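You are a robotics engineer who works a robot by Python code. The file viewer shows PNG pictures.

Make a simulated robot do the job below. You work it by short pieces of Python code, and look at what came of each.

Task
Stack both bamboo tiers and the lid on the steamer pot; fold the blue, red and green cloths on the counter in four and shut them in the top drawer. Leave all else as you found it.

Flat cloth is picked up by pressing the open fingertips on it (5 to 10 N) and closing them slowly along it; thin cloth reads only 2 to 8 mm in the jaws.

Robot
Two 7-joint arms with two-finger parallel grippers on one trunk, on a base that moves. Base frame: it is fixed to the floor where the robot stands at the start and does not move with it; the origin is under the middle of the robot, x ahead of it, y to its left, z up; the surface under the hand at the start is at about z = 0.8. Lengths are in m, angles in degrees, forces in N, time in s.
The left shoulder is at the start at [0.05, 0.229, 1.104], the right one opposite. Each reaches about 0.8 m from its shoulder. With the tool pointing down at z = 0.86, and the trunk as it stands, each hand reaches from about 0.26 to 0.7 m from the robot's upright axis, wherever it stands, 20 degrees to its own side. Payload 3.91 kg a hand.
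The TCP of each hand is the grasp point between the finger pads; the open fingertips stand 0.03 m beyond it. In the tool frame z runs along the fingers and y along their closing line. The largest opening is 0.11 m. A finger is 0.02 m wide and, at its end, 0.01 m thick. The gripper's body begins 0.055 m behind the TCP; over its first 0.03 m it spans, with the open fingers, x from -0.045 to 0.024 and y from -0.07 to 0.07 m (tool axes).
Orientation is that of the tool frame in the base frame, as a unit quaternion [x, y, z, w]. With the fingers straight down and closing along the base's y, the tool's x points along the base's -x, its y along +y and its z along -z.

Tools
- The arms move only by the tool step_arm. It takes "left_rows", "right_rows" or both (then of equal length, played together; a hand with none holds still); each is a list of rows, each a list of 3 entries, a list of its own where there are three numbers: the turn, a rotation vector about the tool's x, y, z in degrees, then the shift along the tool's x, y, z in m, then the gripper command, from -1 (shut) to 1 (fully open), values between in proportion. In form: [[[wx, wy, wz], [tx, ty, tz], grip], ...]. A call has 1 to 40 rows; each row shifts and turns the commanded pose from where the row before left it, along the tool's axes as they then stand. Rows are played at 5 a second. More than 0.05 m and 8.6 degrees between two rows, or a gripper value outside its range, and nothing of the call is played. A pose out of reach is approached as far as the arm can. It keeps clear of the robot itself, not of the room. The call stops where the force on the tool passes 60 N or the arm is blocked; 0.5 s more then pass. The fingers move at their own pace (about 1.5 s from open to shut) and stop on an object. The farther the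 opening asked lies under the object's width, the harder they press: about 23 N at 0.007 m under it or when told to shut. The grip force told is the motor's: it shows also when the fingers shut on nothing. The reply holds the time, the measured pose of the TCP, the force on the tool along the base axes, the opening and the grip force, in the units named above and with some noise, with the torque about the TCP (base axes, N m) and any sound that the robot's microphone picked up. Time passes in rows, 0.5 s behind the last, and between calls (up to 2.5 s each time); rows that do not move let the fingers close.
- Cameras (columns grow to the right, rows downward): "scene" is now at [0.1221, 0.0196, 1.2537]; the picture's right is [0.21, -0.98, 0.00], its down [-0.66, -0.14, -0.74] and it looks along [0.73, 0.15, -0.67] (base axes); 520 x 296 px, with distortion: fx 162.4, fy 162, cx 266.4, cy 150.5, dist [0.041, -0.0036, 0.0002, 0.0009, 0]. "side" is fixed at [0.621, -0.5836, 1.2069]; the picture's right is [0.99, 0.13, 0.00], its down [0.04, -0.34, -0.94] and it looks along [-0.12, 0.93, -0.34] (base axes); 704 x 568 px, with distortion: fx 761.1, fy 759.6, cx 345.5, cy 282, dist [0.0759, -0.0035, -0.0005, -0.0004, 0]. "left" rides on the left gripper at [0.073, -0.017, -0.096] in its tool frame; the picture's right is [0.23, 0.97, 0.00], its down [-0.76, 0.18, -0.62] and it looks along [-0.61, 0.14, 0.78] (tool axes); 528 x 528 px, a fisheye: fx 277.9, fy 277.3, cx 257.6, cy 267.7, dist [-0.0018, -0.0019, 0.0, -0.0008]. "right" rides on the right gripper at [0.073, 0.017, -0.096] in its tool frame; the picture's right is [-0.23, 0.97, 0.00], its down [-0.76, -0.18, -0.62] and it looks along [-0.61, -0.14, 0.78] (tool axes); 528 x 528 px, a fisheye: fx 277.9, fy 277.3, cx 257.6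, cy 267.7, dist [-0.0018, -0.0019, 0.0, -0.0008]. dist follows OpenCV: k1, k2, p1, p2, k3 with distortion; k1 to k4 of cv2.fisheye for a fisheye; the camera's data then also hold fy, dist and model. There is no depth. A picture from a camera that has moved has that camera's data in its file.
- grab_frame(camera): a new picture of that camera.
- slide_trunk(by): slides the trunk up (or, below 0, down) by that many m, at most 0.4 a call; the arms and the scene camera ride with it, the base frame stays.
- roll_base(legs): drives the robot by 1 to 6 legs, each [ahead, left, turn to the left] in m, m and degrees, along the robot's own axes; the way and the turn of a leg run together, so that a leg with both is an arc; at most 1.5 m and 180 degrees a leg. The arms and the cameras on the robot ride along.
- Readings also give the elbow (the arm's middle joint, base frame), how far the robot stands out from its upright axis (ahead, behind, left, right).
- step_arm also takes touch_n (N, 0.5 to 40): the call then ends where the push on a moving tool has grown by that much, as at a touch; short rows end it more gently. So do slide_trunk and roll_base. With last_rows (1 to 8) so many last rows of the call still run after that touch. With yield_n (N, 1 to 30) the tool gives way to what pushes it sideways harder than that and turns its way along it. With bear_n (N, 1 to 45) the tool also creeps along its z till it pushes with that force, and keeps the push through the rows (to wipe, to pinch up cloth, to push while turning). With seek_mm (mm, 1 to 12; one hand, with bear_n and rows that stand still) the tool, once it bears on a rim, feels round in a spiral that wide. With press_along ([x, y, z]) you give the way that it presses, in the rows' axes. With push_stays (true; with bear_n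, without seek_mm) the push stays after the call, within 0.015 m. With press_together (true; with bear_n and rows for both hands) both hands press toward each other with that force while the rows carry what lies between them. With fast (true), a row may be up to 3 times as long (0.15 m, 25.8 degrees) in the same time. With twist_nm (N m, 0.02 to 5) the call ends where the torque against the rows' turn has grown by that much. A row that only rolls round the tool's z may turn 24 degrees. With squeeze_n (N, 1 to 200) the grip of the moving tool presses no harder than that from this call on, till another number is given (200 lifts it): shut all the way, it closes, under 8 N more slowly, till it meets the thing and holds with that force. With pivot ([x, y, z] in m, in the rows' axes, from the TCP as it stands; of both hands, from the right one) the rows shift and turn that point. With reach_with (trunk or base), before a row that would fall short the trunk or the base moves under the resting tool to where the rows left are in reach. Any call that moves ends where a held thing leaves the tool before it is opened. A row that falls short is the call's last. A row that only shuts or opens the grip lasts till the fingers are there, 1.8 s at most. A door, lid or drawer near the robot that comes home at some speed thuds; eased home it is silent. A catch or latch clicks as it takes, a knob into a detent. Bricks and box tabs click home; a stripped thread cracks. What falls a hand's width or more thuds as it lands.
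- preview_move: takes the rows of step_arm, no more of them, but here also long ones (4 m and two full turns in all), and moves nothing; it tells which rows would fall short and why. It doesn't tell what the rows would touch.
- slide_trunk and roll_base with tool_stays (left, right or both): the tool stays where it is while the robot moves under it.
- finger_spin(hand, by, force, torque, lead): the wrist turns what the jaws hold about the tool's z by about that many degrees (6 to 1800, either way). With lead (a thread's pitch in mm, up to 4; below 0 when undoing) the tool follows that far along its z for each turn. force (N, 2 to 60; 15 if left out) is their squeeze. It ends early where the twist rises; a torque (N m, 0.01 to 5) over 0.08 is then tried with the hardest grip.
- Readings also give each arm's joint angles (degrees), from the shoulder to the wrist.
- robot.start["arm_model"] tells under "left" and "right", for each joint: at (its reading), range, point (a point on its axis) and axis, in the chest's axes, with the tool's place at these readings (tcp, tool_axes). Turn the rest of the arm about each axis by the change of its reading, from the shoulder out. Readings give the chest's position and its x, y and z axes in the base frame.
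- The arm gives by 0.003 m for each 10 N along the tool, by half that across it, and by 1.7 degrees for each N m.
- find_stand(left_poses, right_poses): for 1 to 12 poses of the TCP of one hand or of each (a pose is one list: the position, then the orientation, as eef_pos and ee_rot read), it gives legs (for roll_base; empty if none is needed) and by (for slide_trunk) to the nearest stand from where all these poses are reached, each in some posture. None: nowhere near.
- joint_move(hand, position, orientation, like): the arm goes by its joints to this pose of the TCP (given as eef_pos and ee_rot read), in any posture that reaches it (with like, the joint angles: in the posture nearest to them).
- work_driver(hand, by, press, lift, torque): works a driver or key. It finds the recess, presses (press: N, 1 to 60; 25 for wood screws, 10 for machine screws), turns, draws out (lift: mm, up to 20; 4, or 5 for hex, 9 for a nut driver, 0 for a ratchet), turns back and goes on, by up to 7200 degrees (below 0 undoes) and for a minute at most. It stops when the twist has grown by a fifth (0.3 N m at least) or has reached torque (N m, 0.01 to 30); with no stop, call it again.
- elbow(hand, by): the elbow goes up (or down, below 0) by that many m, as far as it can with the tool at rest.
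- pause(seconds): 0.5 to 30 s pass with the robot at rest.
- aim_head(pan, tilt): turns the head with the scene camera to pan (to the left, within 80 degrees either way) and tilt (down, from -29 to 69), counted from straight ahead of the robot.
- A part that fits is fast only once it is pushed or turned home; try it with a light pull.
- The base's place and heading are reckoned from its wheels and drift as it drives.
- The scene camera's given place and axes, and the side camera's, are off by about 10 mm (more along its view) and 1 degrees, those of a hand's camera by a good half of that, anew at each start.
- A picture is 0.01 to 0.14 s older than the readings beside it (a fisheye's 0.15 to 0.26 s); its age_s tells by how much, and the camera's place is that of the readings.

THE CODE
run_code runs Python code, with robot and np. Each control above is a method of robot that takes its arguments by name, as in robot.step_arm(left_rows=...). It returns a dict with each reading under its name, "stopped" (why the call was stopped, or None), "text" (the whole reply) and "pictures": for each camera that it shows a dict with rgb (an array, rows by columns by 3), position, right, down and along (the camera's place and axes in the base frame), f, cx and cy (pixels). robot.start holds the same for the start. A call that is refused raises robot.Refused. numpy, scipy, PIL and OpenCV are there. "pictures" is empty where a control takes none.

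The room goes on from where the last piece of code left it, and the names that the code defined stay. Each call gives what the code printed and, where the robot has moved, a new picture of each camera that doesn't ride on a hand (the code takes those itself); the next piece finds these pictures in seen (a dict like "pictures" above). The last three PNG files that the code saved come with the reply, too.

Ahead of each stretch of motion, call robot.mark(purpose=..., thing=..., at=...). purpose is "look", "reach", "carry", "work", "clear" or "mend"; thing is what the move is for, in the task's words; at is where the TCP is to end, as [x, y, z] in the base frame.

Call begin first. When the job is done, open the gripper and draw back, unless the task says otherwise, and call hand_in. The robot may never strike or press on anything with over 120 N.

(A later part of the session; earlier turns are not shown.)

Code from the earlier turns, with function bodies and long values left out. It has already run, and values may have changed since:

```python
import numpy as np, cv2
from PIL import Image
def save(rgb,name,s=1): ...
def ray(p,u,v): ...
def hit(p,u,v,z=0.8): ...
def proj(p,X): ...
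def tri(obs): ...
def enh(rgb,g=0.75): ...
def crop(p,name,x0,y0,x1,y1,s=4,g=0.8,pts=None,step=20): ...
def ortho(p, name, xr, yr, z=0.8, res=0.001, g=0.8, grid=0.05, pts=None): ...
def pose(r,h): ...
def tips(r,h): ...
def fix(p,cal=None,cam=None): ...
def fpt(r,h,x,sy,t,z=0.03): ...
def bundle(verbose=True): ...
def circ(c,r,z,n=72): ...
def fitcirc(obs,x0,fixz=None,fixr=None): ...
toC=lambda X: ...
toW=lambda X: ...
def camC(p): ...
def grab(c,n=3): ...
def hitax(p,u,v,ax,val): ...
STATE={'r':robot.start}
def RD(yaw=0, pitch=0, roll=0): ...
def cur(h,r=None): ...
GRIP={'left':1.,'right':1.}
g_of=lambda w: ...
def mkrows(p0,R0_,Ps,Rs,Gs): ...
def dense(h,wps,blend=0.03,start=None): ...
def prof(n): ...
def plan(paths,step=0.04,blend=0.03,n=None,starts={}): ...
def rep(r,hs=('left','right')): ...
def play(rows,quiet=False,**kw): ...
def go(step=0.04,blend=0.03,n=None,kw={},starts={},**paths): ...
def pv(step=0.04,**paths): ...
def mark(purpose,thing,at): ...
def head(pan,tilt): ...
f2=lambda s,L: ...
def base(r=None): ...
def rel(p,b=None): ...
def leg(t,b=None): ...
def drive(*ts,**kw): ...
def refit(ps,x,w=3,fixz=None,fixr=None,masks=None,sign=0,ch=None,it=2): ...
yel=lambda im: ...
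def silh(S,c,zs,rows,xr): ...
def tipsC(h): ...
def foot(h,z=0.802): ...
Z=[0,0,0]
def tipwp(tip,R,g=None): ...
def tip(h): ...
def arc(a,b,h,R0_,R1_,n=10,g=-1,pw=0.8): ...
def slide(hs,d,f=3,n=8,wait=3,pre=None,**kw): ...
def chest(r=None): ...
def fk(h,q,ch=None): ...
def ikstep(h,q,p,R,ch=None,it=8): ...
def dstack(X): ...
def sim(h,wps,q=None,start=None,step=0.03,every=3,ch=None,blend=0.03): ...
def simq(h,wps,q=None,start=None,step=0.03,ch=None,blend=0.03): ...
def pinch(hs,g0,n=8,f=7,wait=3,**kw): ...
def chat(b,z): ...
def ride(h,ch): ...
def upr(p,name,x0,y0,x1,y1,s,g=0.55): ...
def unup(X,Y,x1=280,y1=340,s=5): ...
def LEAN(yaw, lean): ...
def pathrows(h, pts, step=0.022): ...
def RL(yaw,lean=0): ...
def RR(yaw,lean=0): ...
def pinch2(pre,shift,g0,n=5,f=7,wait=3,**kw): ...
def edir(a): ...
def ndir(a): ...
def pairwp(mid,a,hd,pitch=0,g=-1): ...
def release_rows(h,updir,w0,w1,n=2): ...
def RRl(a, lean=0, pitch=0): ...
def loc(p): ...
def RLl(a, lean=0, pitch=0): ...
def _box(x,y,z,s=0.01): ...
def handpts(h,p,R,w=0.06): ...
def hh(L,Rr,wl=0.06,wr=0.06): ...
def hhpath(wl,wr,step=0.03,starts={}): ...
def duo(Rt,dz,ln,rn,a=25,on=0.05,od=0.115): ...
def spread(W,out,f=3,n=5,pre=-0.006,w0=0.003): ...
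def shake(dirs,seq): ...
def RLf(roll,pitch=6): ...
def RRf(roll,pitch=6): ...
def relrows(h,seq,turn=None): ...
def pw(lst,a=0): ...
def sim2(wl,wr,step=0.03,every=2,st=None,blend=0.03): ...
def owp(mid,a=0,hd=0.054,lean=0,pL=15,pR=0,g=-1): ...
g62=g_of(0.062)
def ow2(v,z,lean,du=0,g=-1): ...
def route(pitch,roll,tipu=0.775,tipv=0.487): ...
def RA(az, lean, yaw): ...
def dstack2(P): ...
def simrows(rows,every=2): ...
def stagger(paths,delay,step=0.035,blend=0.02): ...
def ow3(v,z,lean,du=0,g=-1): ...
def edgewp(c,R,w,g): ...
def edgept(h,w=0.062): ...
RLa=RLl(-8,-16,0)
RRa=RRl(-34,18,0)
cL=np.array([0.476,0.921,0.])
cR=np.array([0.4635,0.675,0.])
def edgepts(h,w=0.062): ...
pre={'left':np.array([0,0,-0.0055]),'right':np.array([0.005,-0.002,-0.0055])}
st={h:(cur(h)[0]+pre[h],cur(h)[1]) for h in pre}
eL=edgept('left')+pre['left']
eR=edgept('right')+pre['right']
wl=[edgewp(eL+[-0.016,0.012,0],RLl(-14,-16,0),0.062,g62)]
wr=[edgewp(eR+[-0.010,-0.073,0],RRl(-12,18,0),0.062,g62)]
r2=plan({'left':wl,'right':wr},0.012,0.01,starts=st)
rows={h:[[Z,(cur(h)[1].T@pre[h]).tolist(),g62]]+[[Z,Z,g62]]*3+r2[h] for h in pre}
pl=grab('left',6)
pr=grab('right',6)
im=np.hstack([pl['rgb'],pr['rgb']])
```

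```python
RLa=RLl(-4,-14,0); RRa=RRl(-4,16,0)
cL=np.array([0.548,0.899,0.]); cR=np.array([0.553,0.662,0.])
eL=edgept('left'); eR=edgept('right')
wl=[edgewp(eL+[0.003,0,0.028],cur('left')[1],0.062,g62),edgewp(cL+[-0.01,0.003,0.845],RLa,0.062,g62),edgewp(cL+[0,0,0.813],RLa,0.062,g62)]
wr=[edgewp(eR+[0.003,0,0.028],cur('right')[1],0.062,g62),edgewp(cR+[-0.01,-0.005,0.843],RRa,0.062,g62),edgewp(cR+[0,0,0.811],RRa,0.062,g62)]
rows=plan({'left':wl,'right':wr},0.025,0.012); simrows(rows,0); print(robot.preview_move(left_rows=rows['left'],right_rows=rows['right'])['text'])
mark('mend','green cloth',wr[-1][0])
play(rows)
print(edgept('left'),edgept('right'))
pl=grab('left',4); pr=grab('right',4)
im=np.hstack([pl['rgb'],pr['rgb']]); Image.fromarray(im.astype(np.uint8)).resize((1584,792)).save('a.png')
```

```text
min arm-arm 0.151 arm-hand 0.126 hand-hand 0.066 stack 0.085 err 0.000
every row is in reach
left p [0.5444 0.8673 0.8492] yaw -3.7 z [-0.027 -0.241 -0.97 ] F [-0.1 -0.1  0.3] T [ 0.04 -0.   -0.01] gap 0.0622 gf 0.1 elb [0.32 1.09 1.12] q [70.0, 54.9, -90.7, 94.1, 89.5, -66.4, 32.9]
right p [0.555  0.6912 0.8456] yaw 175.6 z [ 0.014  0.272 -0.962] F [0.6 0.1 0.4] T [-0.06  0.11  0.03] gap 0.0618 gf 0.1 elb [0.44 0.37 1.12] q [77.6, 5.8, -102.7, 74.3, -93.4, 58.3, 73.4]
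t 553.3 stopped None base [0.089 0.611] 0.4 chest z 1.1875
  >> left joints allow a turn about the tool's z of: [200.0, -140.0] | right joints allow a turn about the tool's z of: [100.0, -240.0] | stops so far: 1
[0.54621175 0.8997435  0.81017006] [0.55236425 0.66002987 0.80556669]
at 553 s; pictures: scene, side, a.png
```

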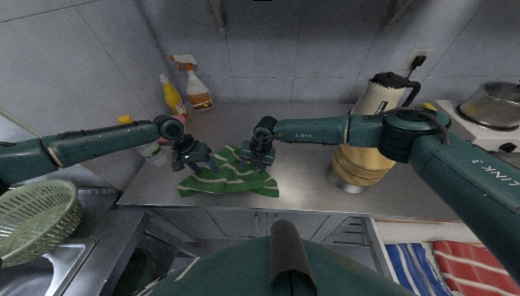

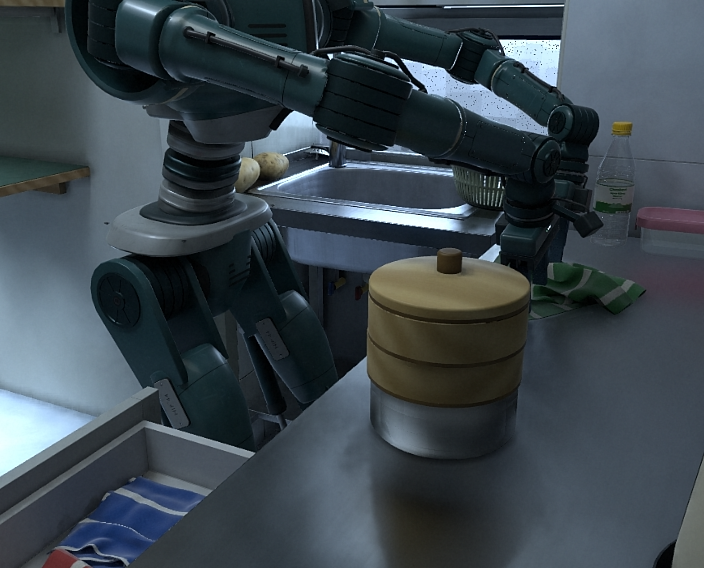

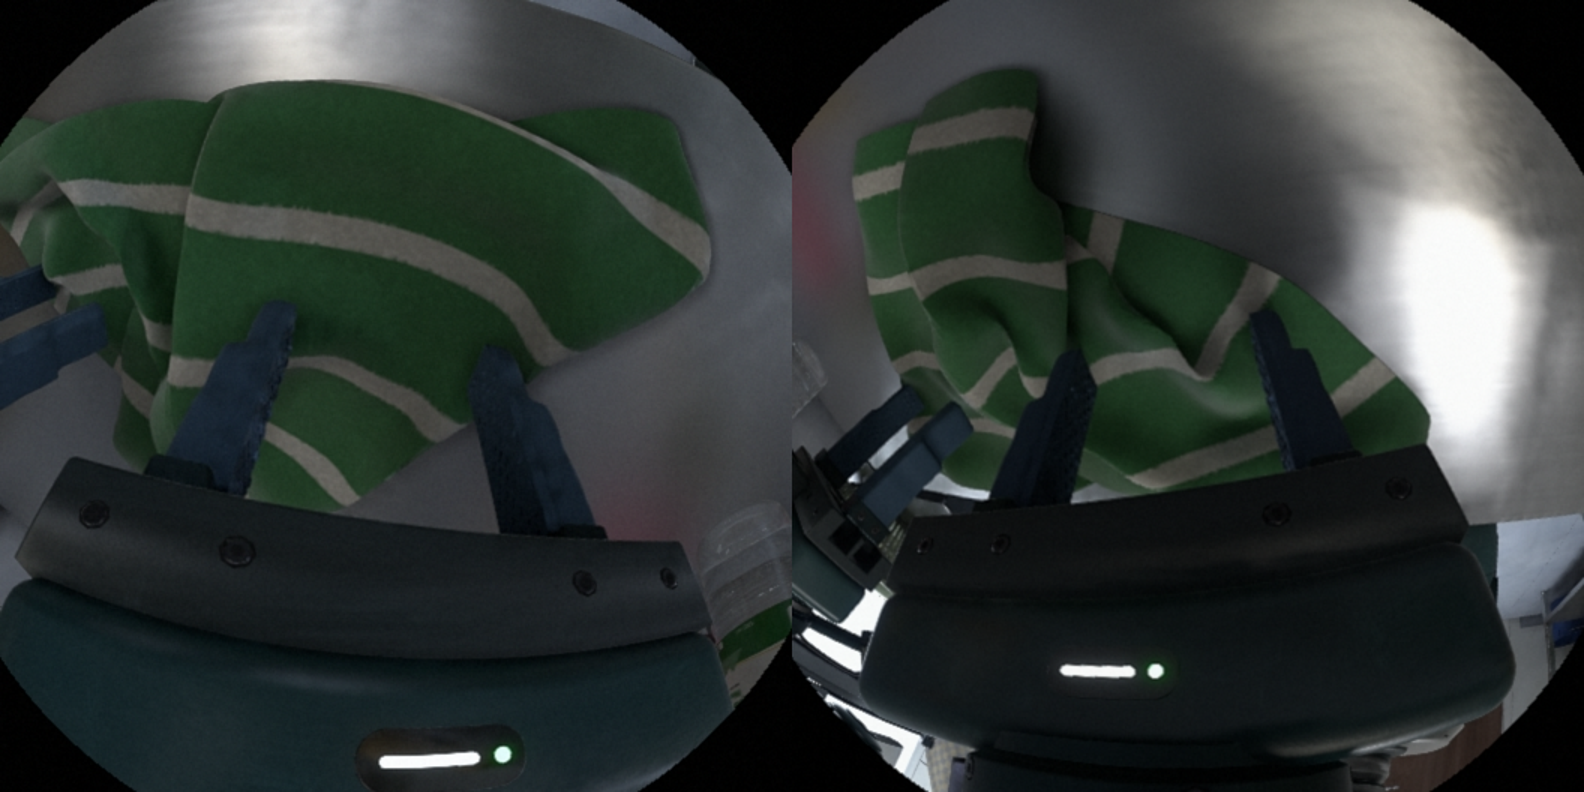

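```python
mark('mend','green cloth',cur('right')[0]+[-0.116,0,-0.003])
r=slide(['left','right'],{'left':[-0.111,0.002,0],'right':[-0.116,-0.002,0]},f=5.5,n=10,wait=3,pre={'left':[0,-0.002,-0.005],'right':[0,0,-0.002]})
print(edgept('left'),edgept('right'))
ps=grab('scene',10); pl=grab('left',4); pr=grab('right',4)
im=np.hstack([pl['rgb'],pr['rgb']]); Image.fromarray(im.astype(np.uint8)).resize((1584,792)).save('a.png')
crop(ps,'b.png',150,140,310,250,7,g=0.7)
```

```text
left p [0.4347 0.8674 0.8434] yaw -4.0 z [-0.022 -0.238 -0.971] F [ 1.1 -0.   4.6] T [ 0.17 -0.04 -0.04] gap 0.0622 gf 0.2 elb [0.25 1.13 1.13] q [64.0, 68.9, -92.4, 118.2, 79.0, -61.6, 44.6]
right p [0.44   0.6907 0.8433] yaw 175.6 z [ 0.022  0.269 -0.963] F [2.2 0.4 6.5] T [-0.23  0.08  0.08] gap 0.0614 gf 0.0 elb [0.44 0.35 1.12] q [77.8, 9.8, -107.3, 100.0, -108.7, 58.1, 100.0]
t 556.5 stopped None base [0.089 0.611] 0.4 chest z 1.1875
  >> left joints allow a turn about the tool's z of: [210.0, -130.0] | right joints allow a turn about the tool's z of: [110.0, -270.0] | stops so far: 1
[0.43681678 0.90000761 0.80447534] [0.43767069 0.6594168  0.80334413]
at 557 s; pictures: scene, side, a.png, b.png
```

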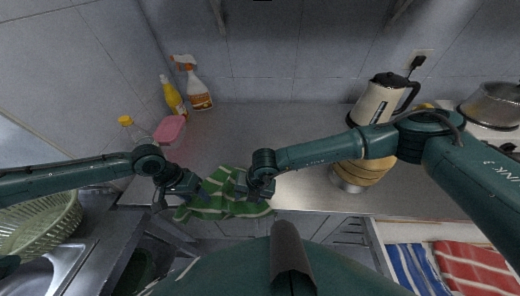

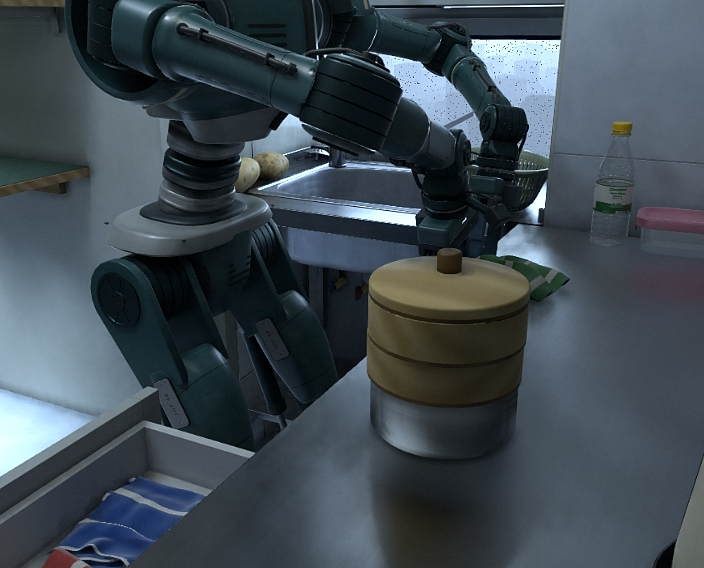

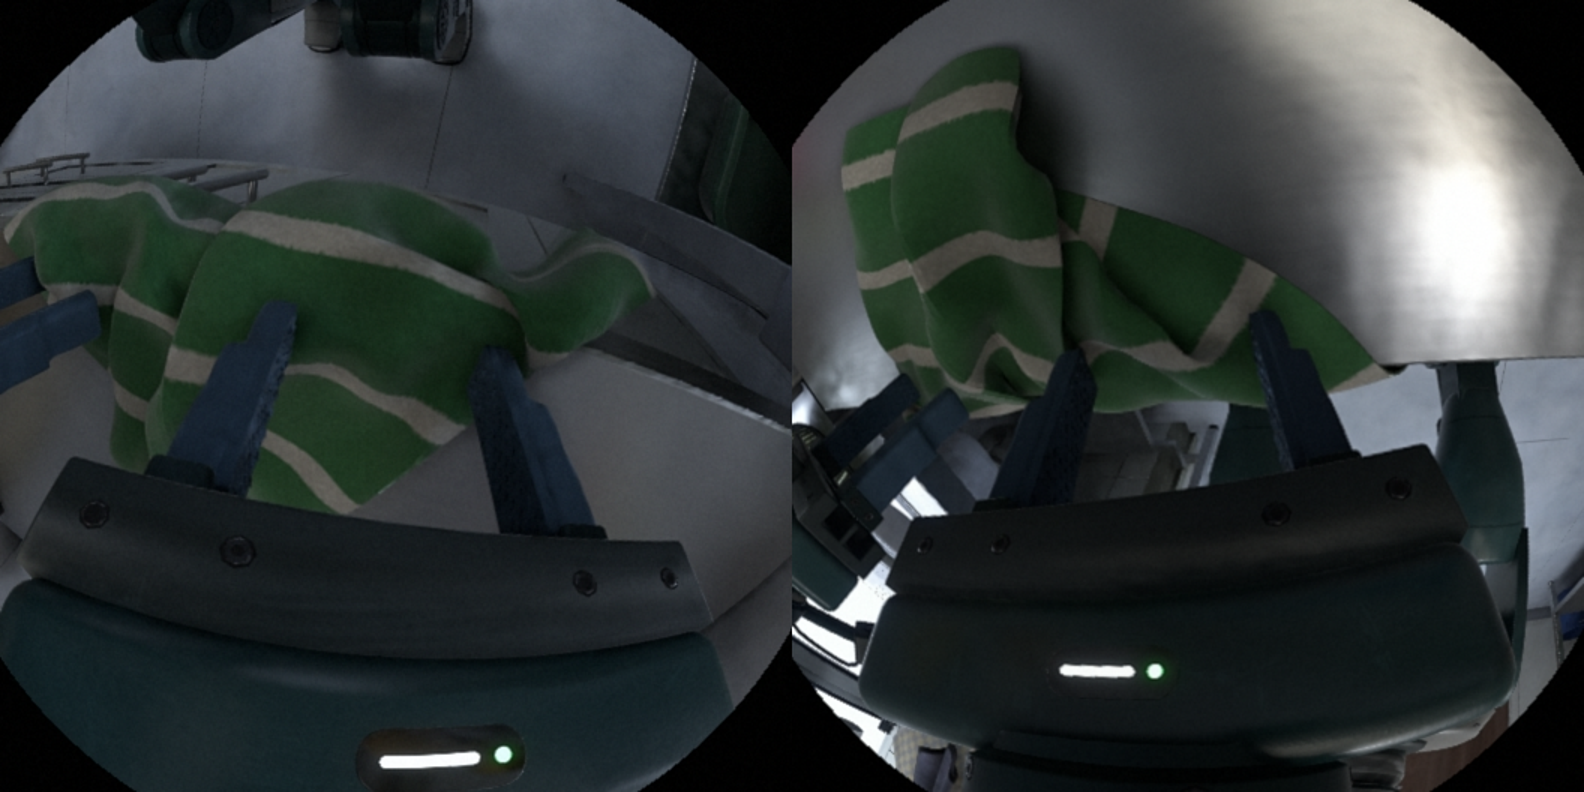

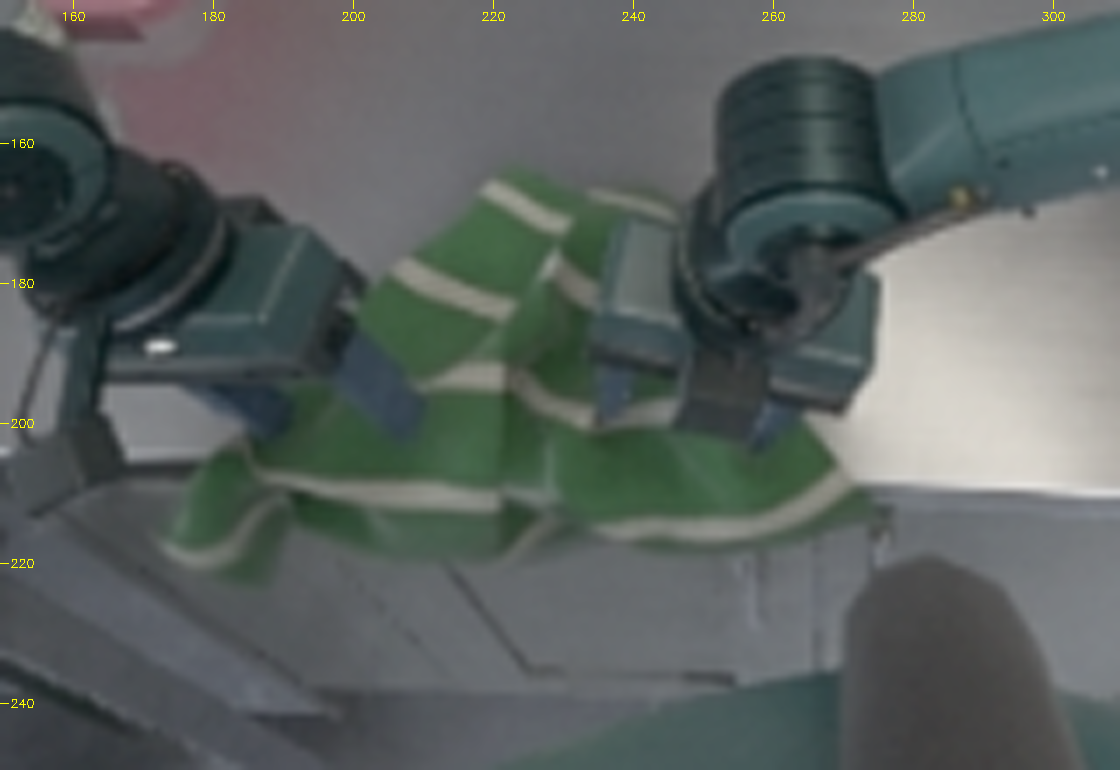

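```python
mark('mend','green cloth',cur('right')[0]+[0.165,-0.05,0])
r=slide(['left','right'],{'left':[0.15,-0.028,0],'right':[0.165,-0.05,0]},f=5.5,n=12,wait=0)
print(edgept('left'),edgept('right'))
ps=grab('scene',10); pl=grab('left',6); pr=grab('right',4)
im=np.hstack([pl['rgb'],pr['rgb']]); Image.fromarray(im.astype(np.uint8)).resize((1584,792)).save('a.png')
ortho(ps,'b.png',(0.40,0.76),(0.48,1.02),0.803,0.0005,g=0.7)
ortho(pl,'c.png',(0.41,0.65),(0.74,1.02),0.803,0.0003,g=0.6);
```

```text
left p [0.5839 0.8402 0.8443] yaw -3.7 z [-0.029 -0.243 -0.97 ] F [-1.   0.1  4. ] T [0.12 0.02 0.03] gap 0.0622 gf 0.0 elb [0.35 1.05 1.1 ] q [68.0, 45.9, -86.1, 83.7, 88.7, -69.5, 31.3]
right p [0.6029 0.6417 0.8427] yaw 175.6 z [ 0.014  0.268 -0.963] F [-1.1  0.8  7.9] T [-0.3   0.19 -0.03] gap 0.0611 gf 0.1 elb [0.44 0.35 1.11] q [76.4, 9.8, -99.8, 66.9, -89.6, 60.3, 60.5]
t 560.1 stopped None base [0.089 0.611] 0.4 chest z 1.1875
  >> left joints allow a turn about the tool's z of: [200.0, -140.0] | right joints allow a turn about the tool's z of: [110.0, -230.0] | stops so far: 1
[0.58564998 0.8726281  0.80519412] [0.6003558  0.61037437 0.80279621]
at 560 s; pictures: scene, side, a.png, b.png, c.png
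```

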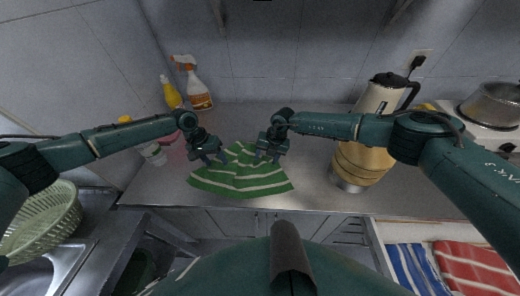

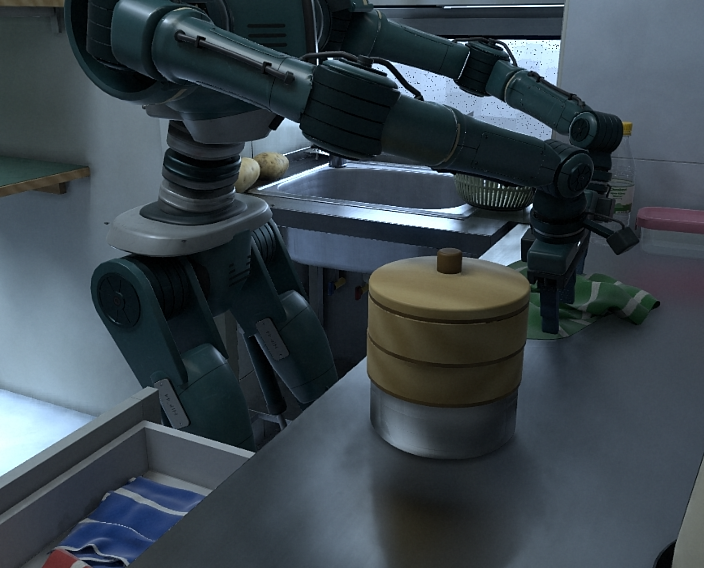

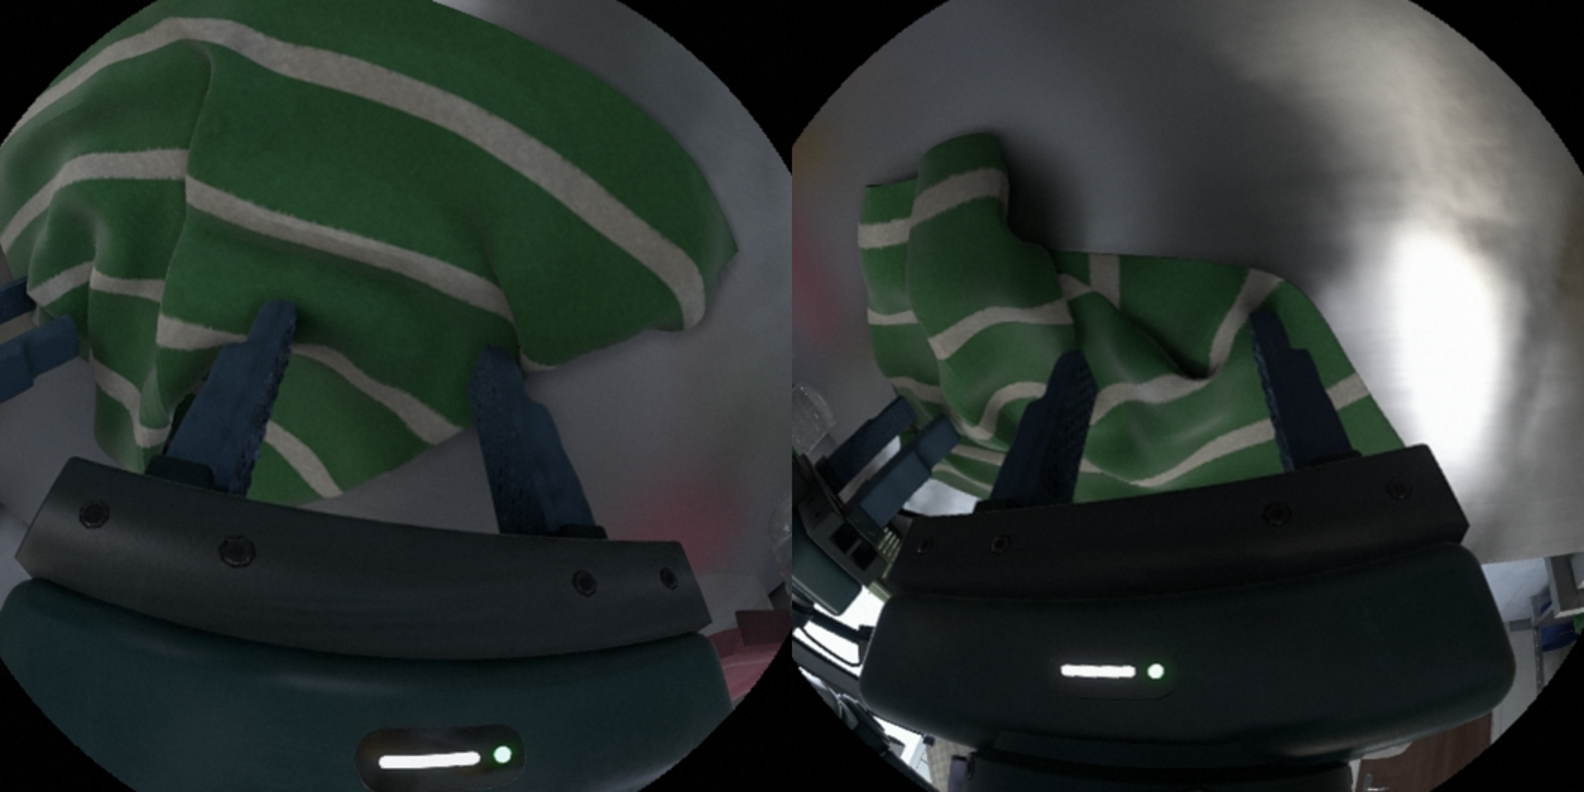

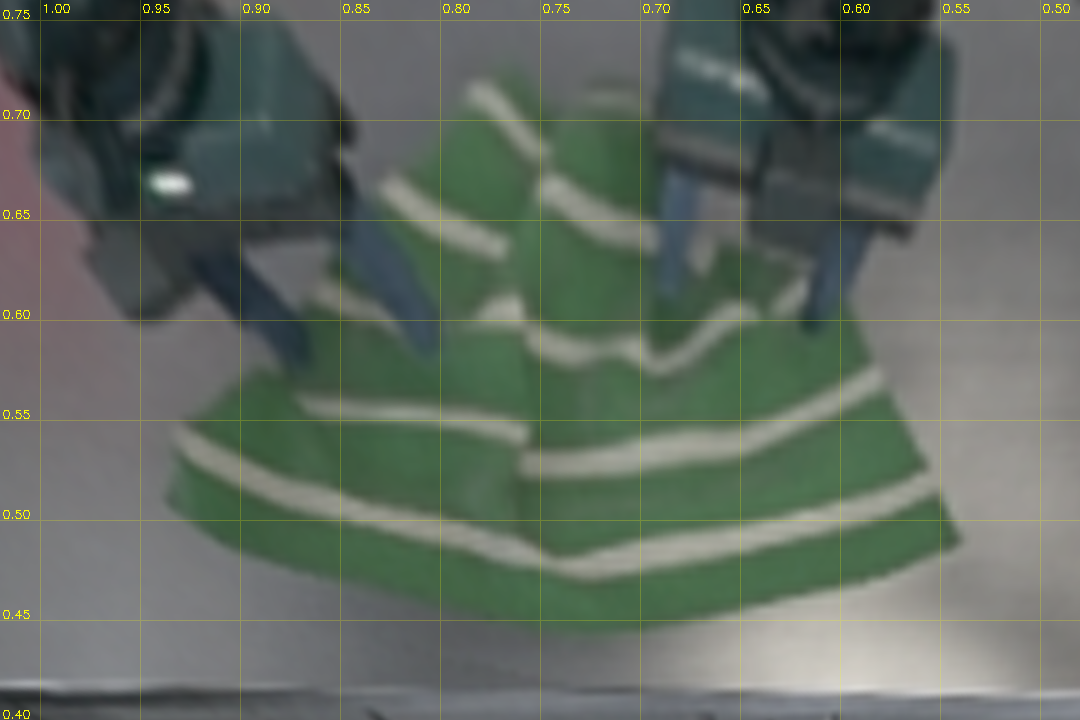

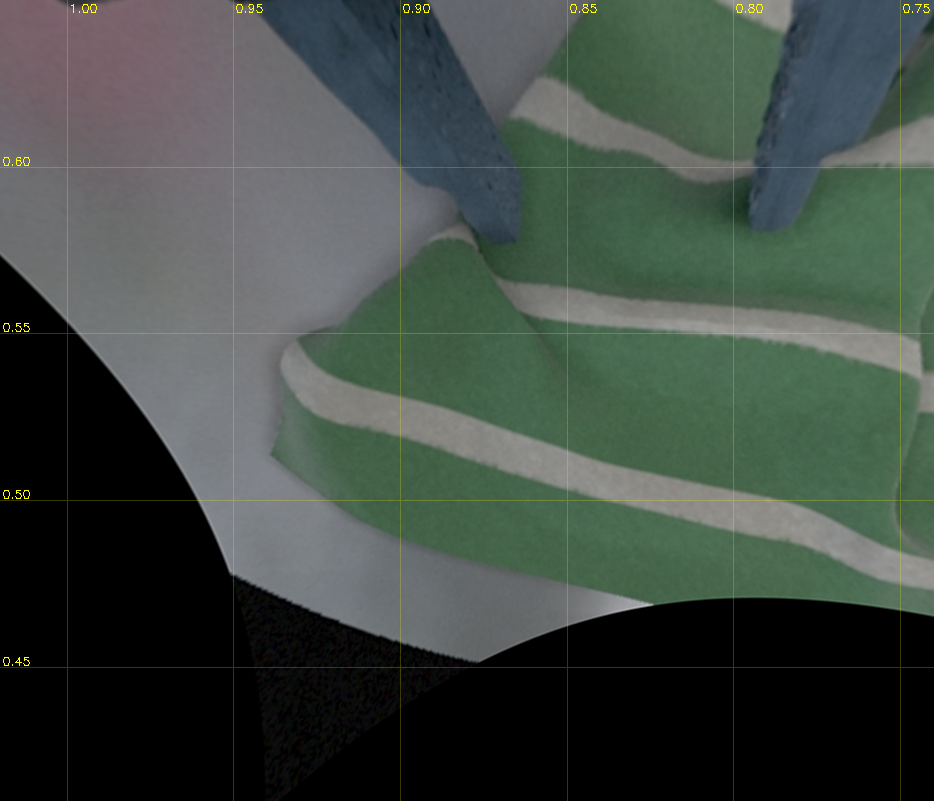

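```python
g58=g_of(0.058)
RLp=RLl(-22,0,0); RRp=RRl(20,0,0)
TL=np.array([0.504,0.892,0.]); TR=np.array([0.486,0.583,0.])
wl=[tipwp(tip('left')+[-0.003,0.003,0.03],cur('left')[1],g62),tipwp(TL+[0.008,-0.005,0.85],RLp,g58),tipwp(TL+[0,0,0.825],RLp,g58)]
wr=[tipwp(tip('right')+[-0.003,-0.003,0.03],cur('right')[1],g62),tipwp(TR+[0.012,0.005,0.85],RRp,g58),tipwp(TR+[0,0,0.824],RRp,g58)]
rows=plan({'left':wl,'right':wr},0.025,0.012); simrows(rows,0); print(robot.preview_move(left_rows=rows['left'],right_rows=rows['right'])['text'])
mark('mend','green cloth',wr[-1][0])
play(rows)
pl=grab('left',6); pr=grab('right',6)
ortho(pl,'b.png',(0.43,0.60),(0.80,0.98),0.803,0.0002,g=0.6,pts=foot('left'))
ortho(pr,'c.png',(0.43,0.60),(0.50,0.68),0.803,0.0002,g=0.6,pts=foot('right')); print(tip('left'),tip('right'))
```

```text
min arm-arm 0.177 arm-hand 0.150 hand-hand 0.091 stack 0.074 err 0.000
every row is in reach
left p [0.5041 0.8919 0.8517] yaw -21.9 z [ 0.004 -0.    -1.   ] F [-0.1 -0.   0.3] T [ 0.01 -0.02 -0.01] gap 0.0592 gf 0.1 elb [0.3  1.1  1.12] q [68.8, 59.1, -90.8, 106.8, 73.6, -75.0, 27.9]
right p [0.4865 0.5815 0.8499] yaw -159.8 z [-0.004  0.005 -1.   ] F [0.3 0.3 0.2] T [-0.05  0.05  0.02] gap 0.0588 gf 0.1 elb [0.44 0.3  1.14] q [83.1, 18.9, -109.2, 99.4, -100.3, 69.9, 63.2]
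t 562.9 stopped None base [0.089 0.611] 0.4 chest z 1.1874
  >> left joints allow a turn about the tool's z of: [200.0, -140.0] | right joints allow a turn about the tool's z of: [110.0, -230.0] | stops so far: 1
[0.50425939 0.89186334 0.82170024] [0.48641502 0.5816081  0.8199006 ]
at 563 s; pictures: scene, side, b.png, c.png
```

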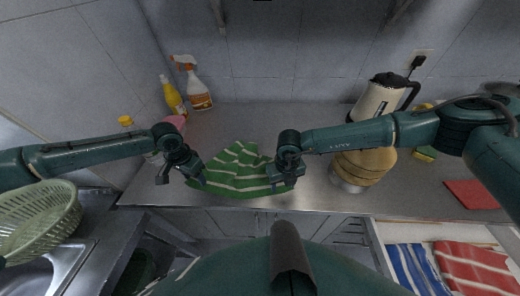

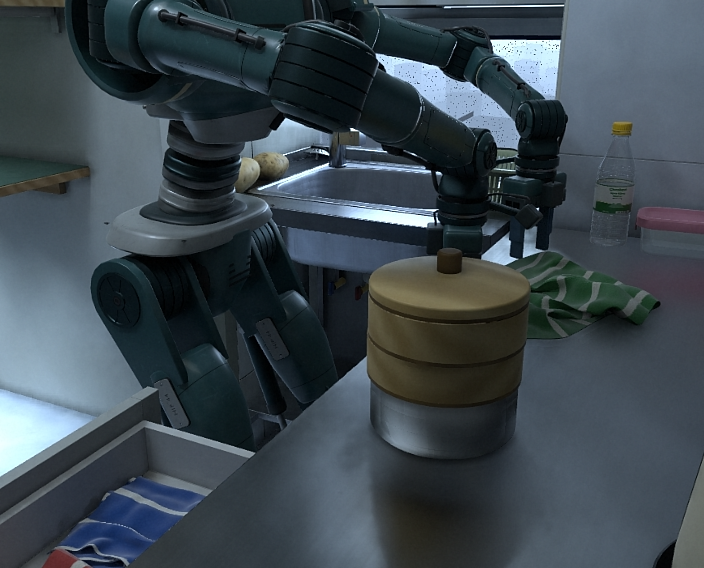

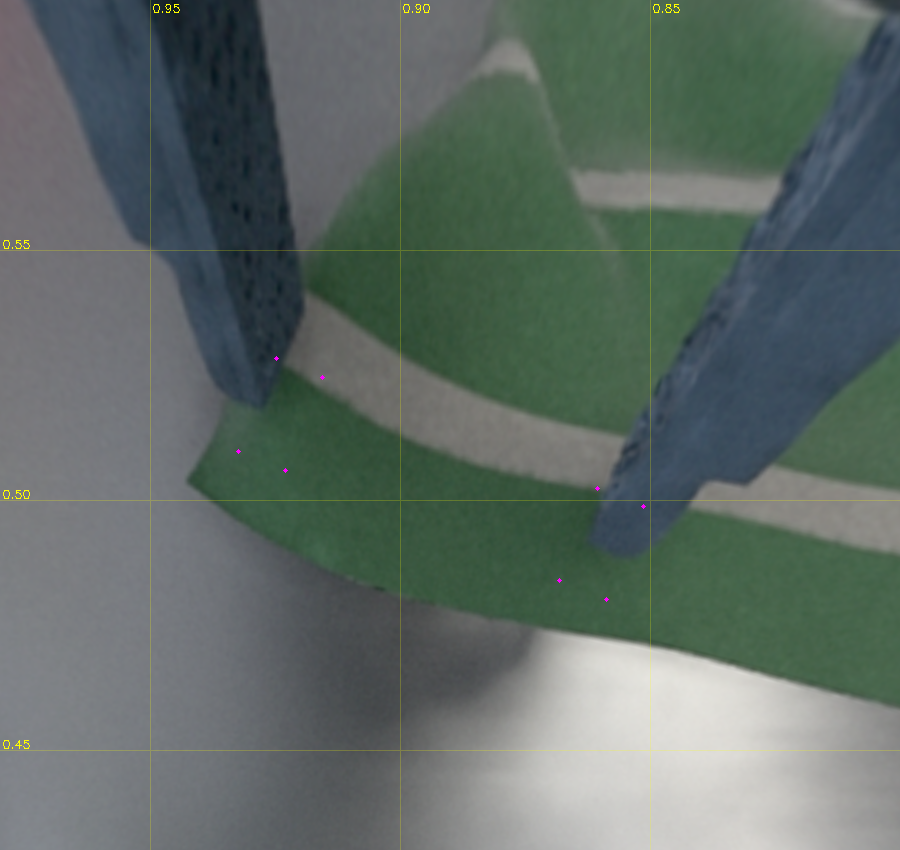

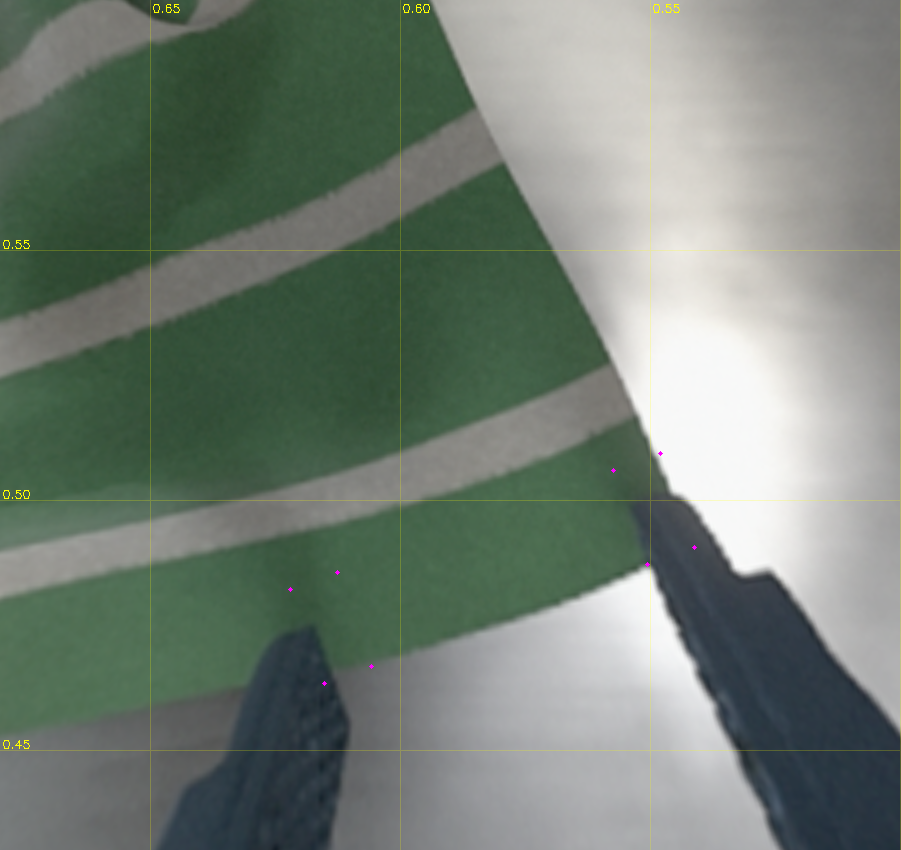

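```python
mark('mend','green cloth',(0.49,0.587,0.833))
r=pinch2({'left':[-0.002,0,-0.0155],'right':[0.0035,0.006,-0.0155]},{},0.058,n=5)
pl=grab('left',4); pr=grab('right',4)
im=np.hstack([pl['rgb'],pr['rgb']]); Image.fromarray(im.astype(np.uint8)).resize((1584,792)).save('a.png')
print(tip('left'),tip('right'))
```

```text
left p [0.5024 0.8895 0.8344] yaw -22.1 z [ 0.006 -0.    -1.   ] F [-0.3 -2.7  6.2] T [-0.01 -0.    0.01] gap 0.0041 gf 5.6 elb [0.3  1.1  1.11] q [66.6, 58.1, -91.0, 105.4, 71.8, -73.1, 28.1]
right p [0.4905 0.5885 0.8334] yaw -159.8 z [-0.002  0.006 -1.   ] F [-0.3  0.5  7.3] T [-0.07  0.04  0.01] gap 0.003 gf 3.9 elb [0.44 0.31 1.13] q [81.0, 17.1, -109.5, 95.9, -101.2, 68.8, 62.3]
t 571.3 stopped None base [0.089 0.611] 0.4 chest z 1.1875
  >> left joints allow a turn about the tool's z of: [200.0, -150.0] | right joints allow a turn about the tool's z of: [110.0, -230.0] | stops so far: 1
[0.50262769 0.88952609 0.80440054] [0.49046987 0.58866391 0.80340054]
at 571 s; pictures: scene, side, a.png
```

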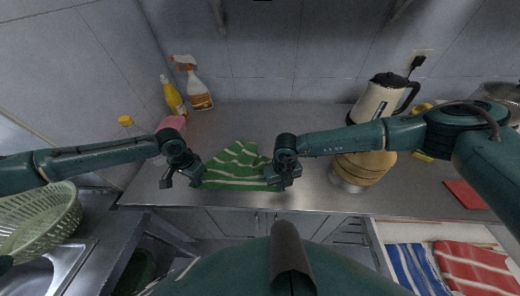

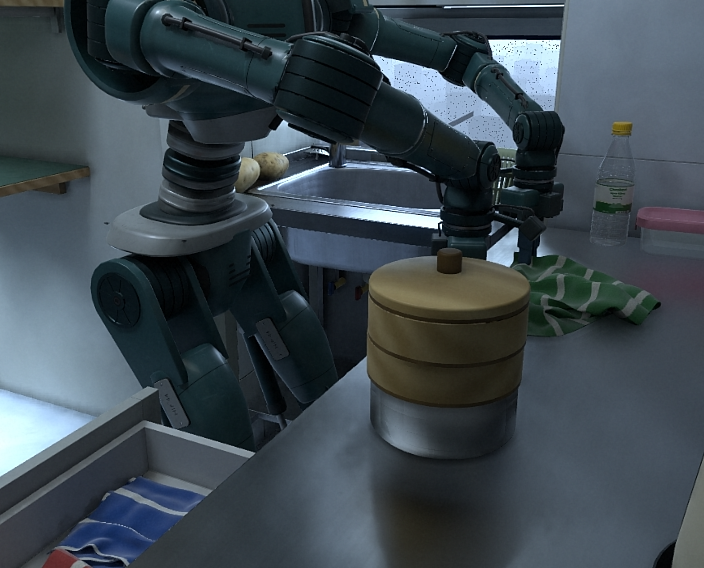

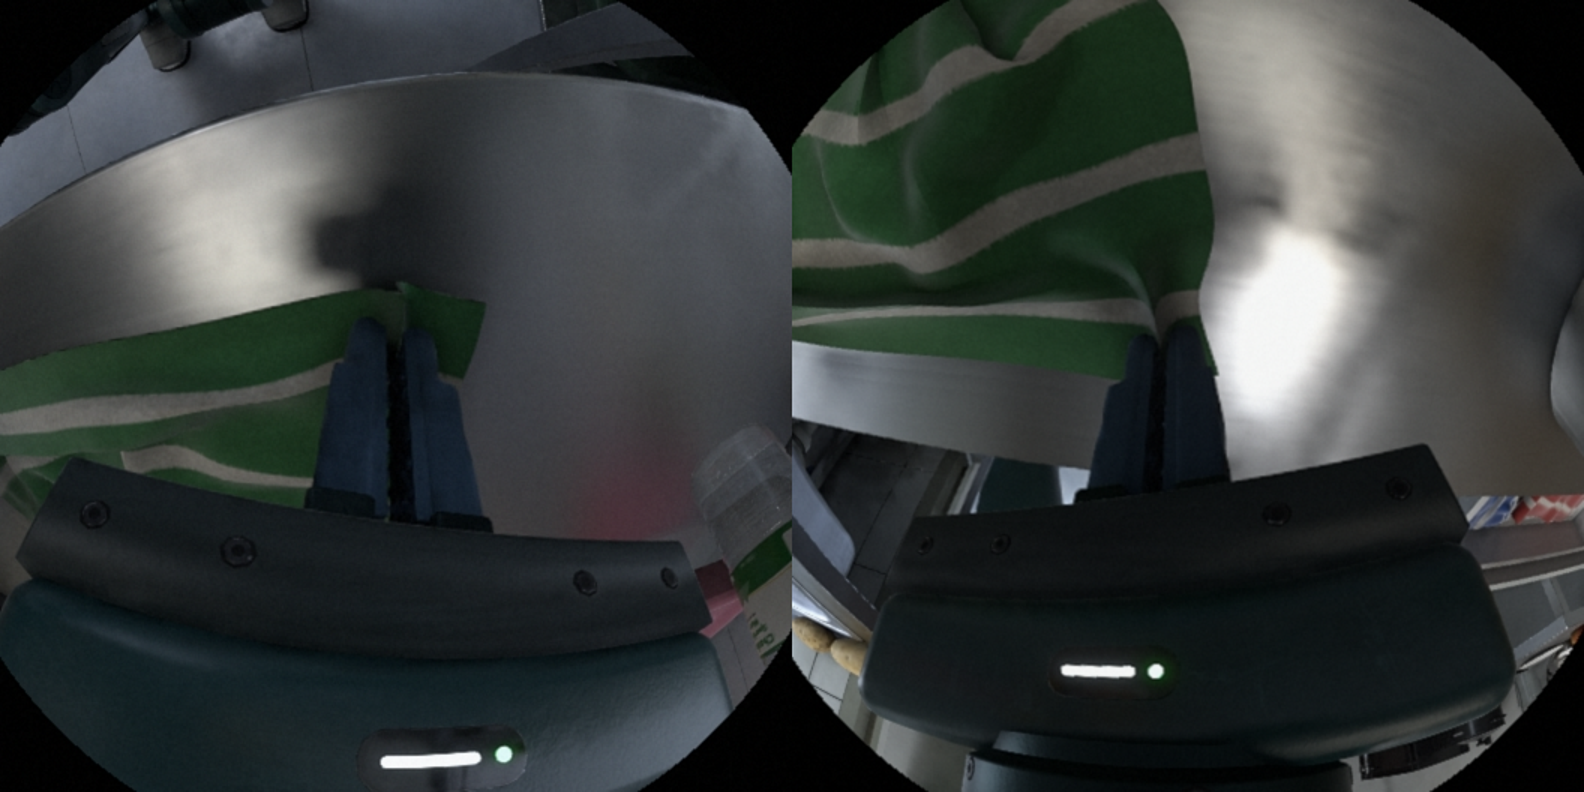

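```python
import inspect
print(GRIP, tip('left'), tip('right'))
```

```text
{'left': -1, 'right': -1} [0.50262769 0.88952609 0.80440054] [0.49046987 0.58866391 0.80340054]
at 571 s; pictures: none, as the robot has not moved
```

```python
S=grab('scene');SD=grab('side');Lc=grab('left');Rc=grab('right')
ortho(S,'a.png',(0.38,0.85),(0.42,1.08),res=0.0008)
Image.fromarray(np.hstack([enh(Lc['rgb'],0.8),enh(Rc['rgb'],0.8)])).resize((1584,792),Image.BICUBIC).save('b.png')
crop(S,'c.png',60,0,420,296,s=3)
print(STATE['r']['text'])
```

```text
clock: 571.3
left_eef_pos: [0.781, 0.6586, 0.8344]
left_ee_rot: [0.362, 0.932, 0.0, 0.003]
left_ft_force: [-1.2, -2.4, 6.2]
left_torque: [-0.01, 0.0, 0.01]
left_finger_gap: 0.0041
left_gripper_force: 5.6
left_joint angles: [66.6, 58.1, -91.0, 105.4, 71.8, -73.1, 28.1]
left_elbow: [0.6671, 0.922, 1.115]
right_eef_pos: [0.6649, 0.3806, 0.8334]
right_ee_rot: [1.0, -0.002, 0.0, -0.003]
right_ft_force: [-0.1, 0.6, 7.3]
right_torque: [-0.05, 0.06, 0.01]
right_finger_gap: 0.003
right_gripper_force: 3.9
right_joint angles: [81.0, 17.1, -109.5, 95.9, -101.2, 68.8, 62.3]
right_elbow: [0.5181, 0.1419, 1.1339]
left joints allow a turn about the tool's z of: [200.0, -150.0]
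right joints allow a turn about the tool's z of: [110.0, -230.0]
trunk travel left (down, up): [-0.407, 0.096]
robot x, y, heading: [0.2962, 0.5413, -20.0]
stands out: [0.5, 0.3, 0.54, 0.37]
chest position: [0.2964, 0.5455, 1.1875]
chest axes: [[0.9379, -0.3469, 0.001], [0.3469, 0.9379, 0.0005], [-0.0011, -0.0001, 1.0]]
head pan, tilt: [2.1, 50.1]
stops so far: 1
at 571 s; pictures: a.png, b.png, c.png
```

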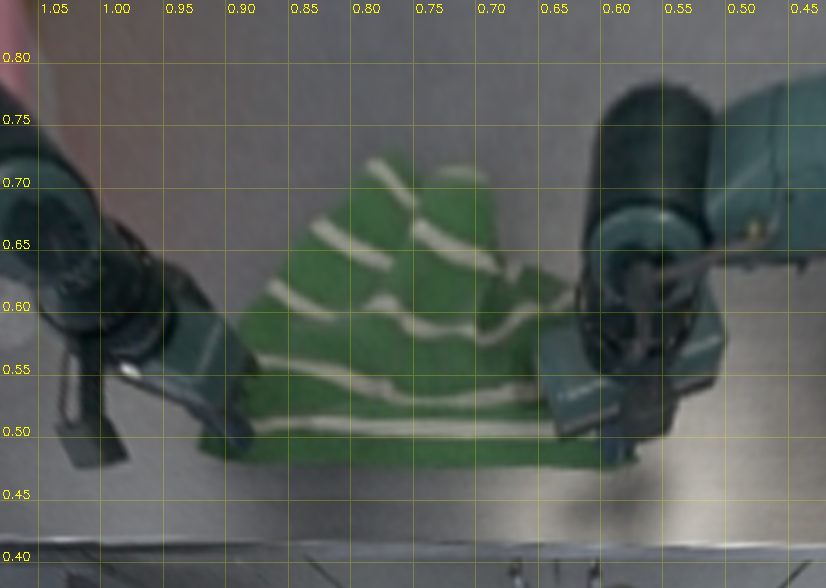

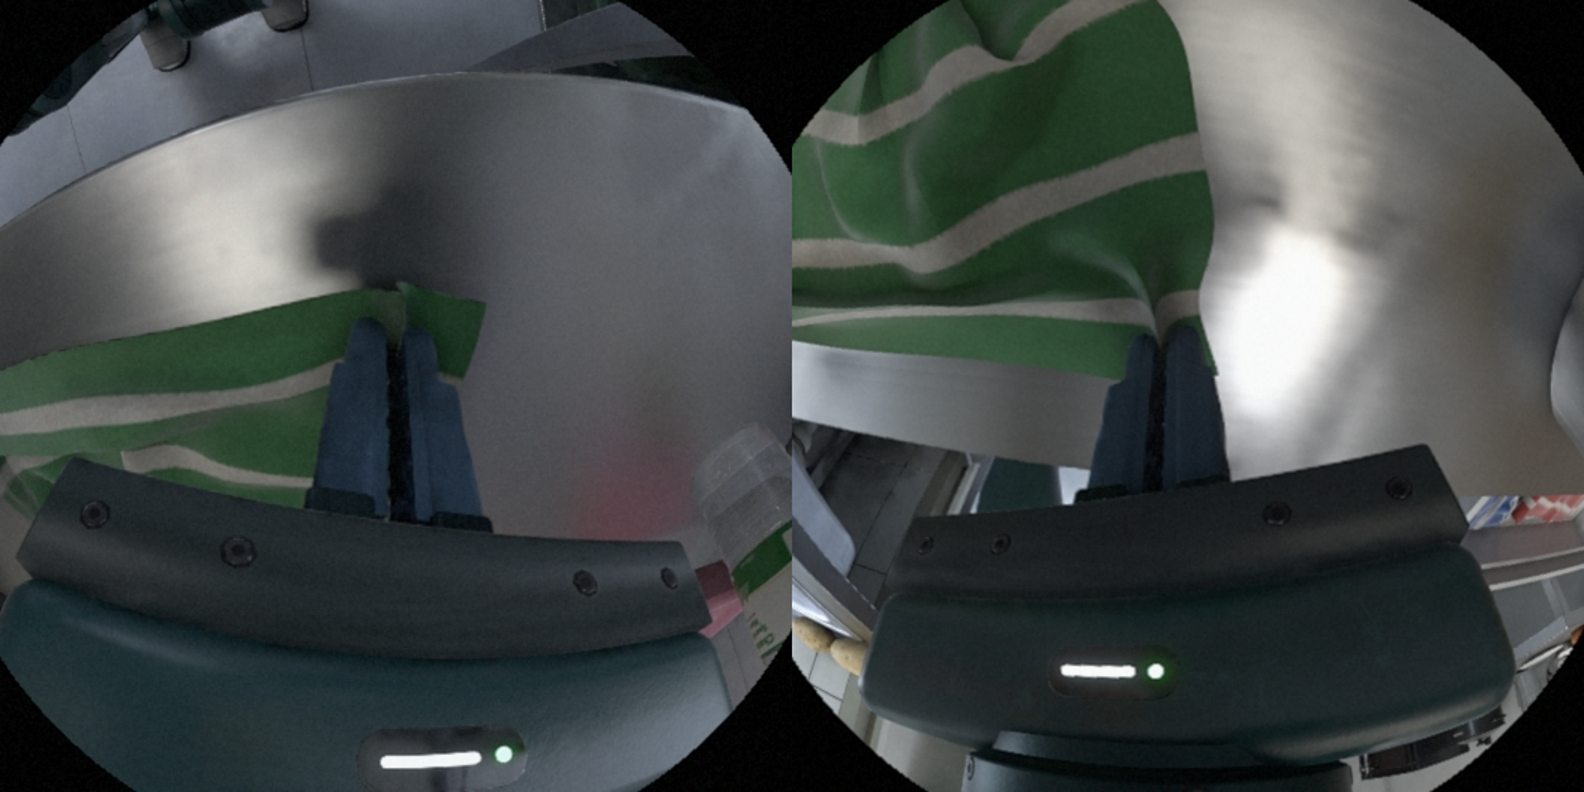

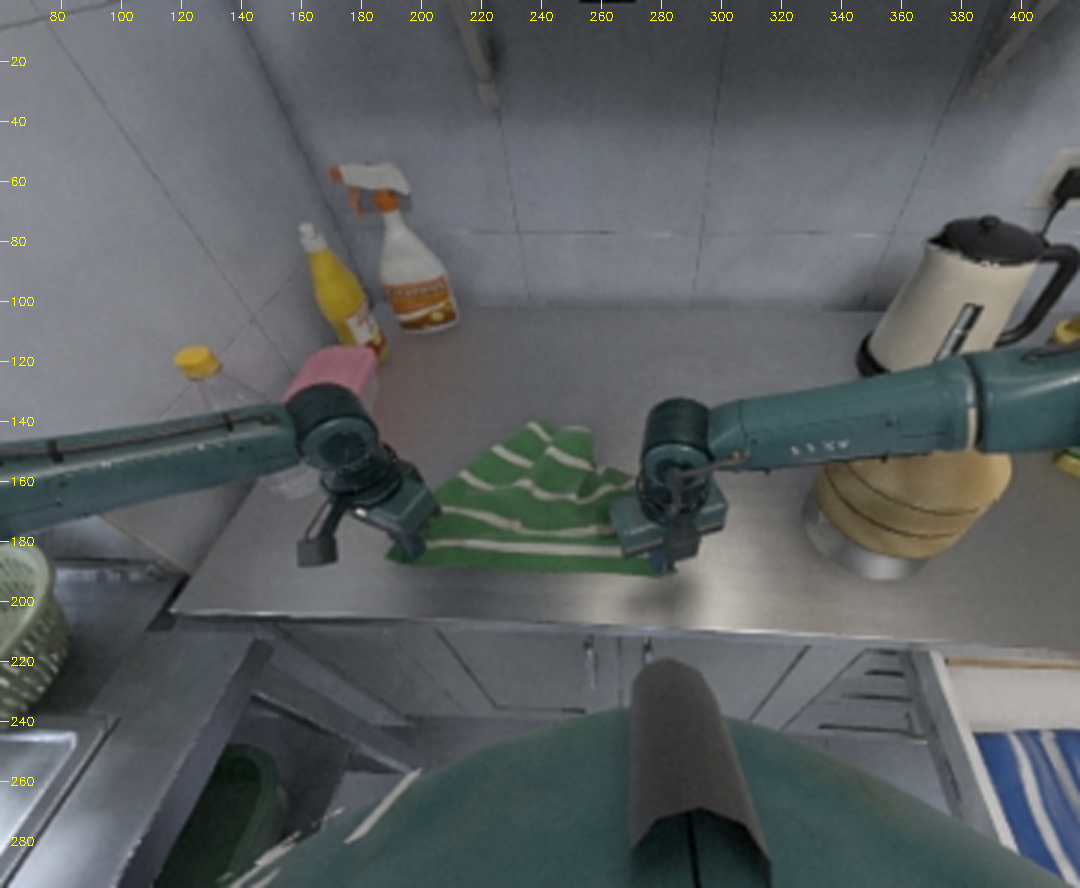

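```python
def gw(u,z,p,mv=0.737,hd=0.147,g=-1):
    return tipwp((u,mv+hd,z),RD(0,p,0),g), tipwp((u,mv-hd,z),RD(-180,p,0),g)
lst=[gw(0.505,0.87,3),gw(0.53,0.98,14),gw(0.585,1.09,27)]
L=[a for a,b in lst]; Rr=[b for a,b in lst]
rows=plan({'left':L,'right':Rr},0.035,0.03)
simrows(rows,2)
r=robot.preview_move(left_rows=rows['left'],right_rows=rows['right']); print(r['text'])
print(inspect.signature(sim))
```

```text
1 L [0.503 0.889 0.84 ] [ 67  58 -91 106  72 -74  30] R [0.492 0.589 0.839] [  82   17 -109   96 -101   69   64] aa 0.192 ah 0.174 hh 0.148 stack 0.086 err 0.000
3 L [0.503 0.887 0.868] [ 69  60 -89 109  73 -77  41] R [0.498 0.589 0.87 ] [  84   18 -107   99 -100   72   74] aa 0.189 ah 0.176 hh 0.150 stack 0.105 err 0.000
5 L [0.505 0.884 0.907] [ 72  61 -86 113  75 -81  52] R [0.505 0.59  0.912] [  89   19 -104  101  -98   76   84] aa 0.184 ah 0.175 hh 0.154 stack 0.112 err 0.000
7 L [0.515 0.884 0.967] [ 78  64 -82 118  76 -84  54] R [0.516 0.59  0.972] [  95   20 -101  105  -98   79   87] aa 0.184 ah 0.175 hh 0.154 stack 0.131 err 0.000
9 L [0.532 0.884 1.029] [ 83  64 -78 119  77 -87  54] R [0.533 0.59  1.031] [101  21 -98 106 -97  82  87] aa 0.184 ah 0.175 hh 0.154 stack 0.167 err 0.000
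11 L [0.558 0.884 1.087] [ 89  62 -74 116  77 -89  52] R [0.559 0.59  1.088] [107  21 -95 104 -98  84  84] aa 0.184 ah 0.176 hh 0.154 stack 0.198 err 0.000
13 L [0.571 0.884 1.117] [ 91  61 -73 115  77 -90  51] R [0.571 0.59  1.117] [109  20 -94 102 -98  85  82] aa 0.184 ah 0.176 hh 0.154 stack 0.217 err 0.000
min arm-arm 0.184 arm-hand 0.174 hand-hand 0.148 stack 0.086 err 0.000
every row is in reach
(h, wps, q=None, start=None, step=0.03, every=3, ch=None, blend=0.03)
at 571 s; pictures: scene, side
```

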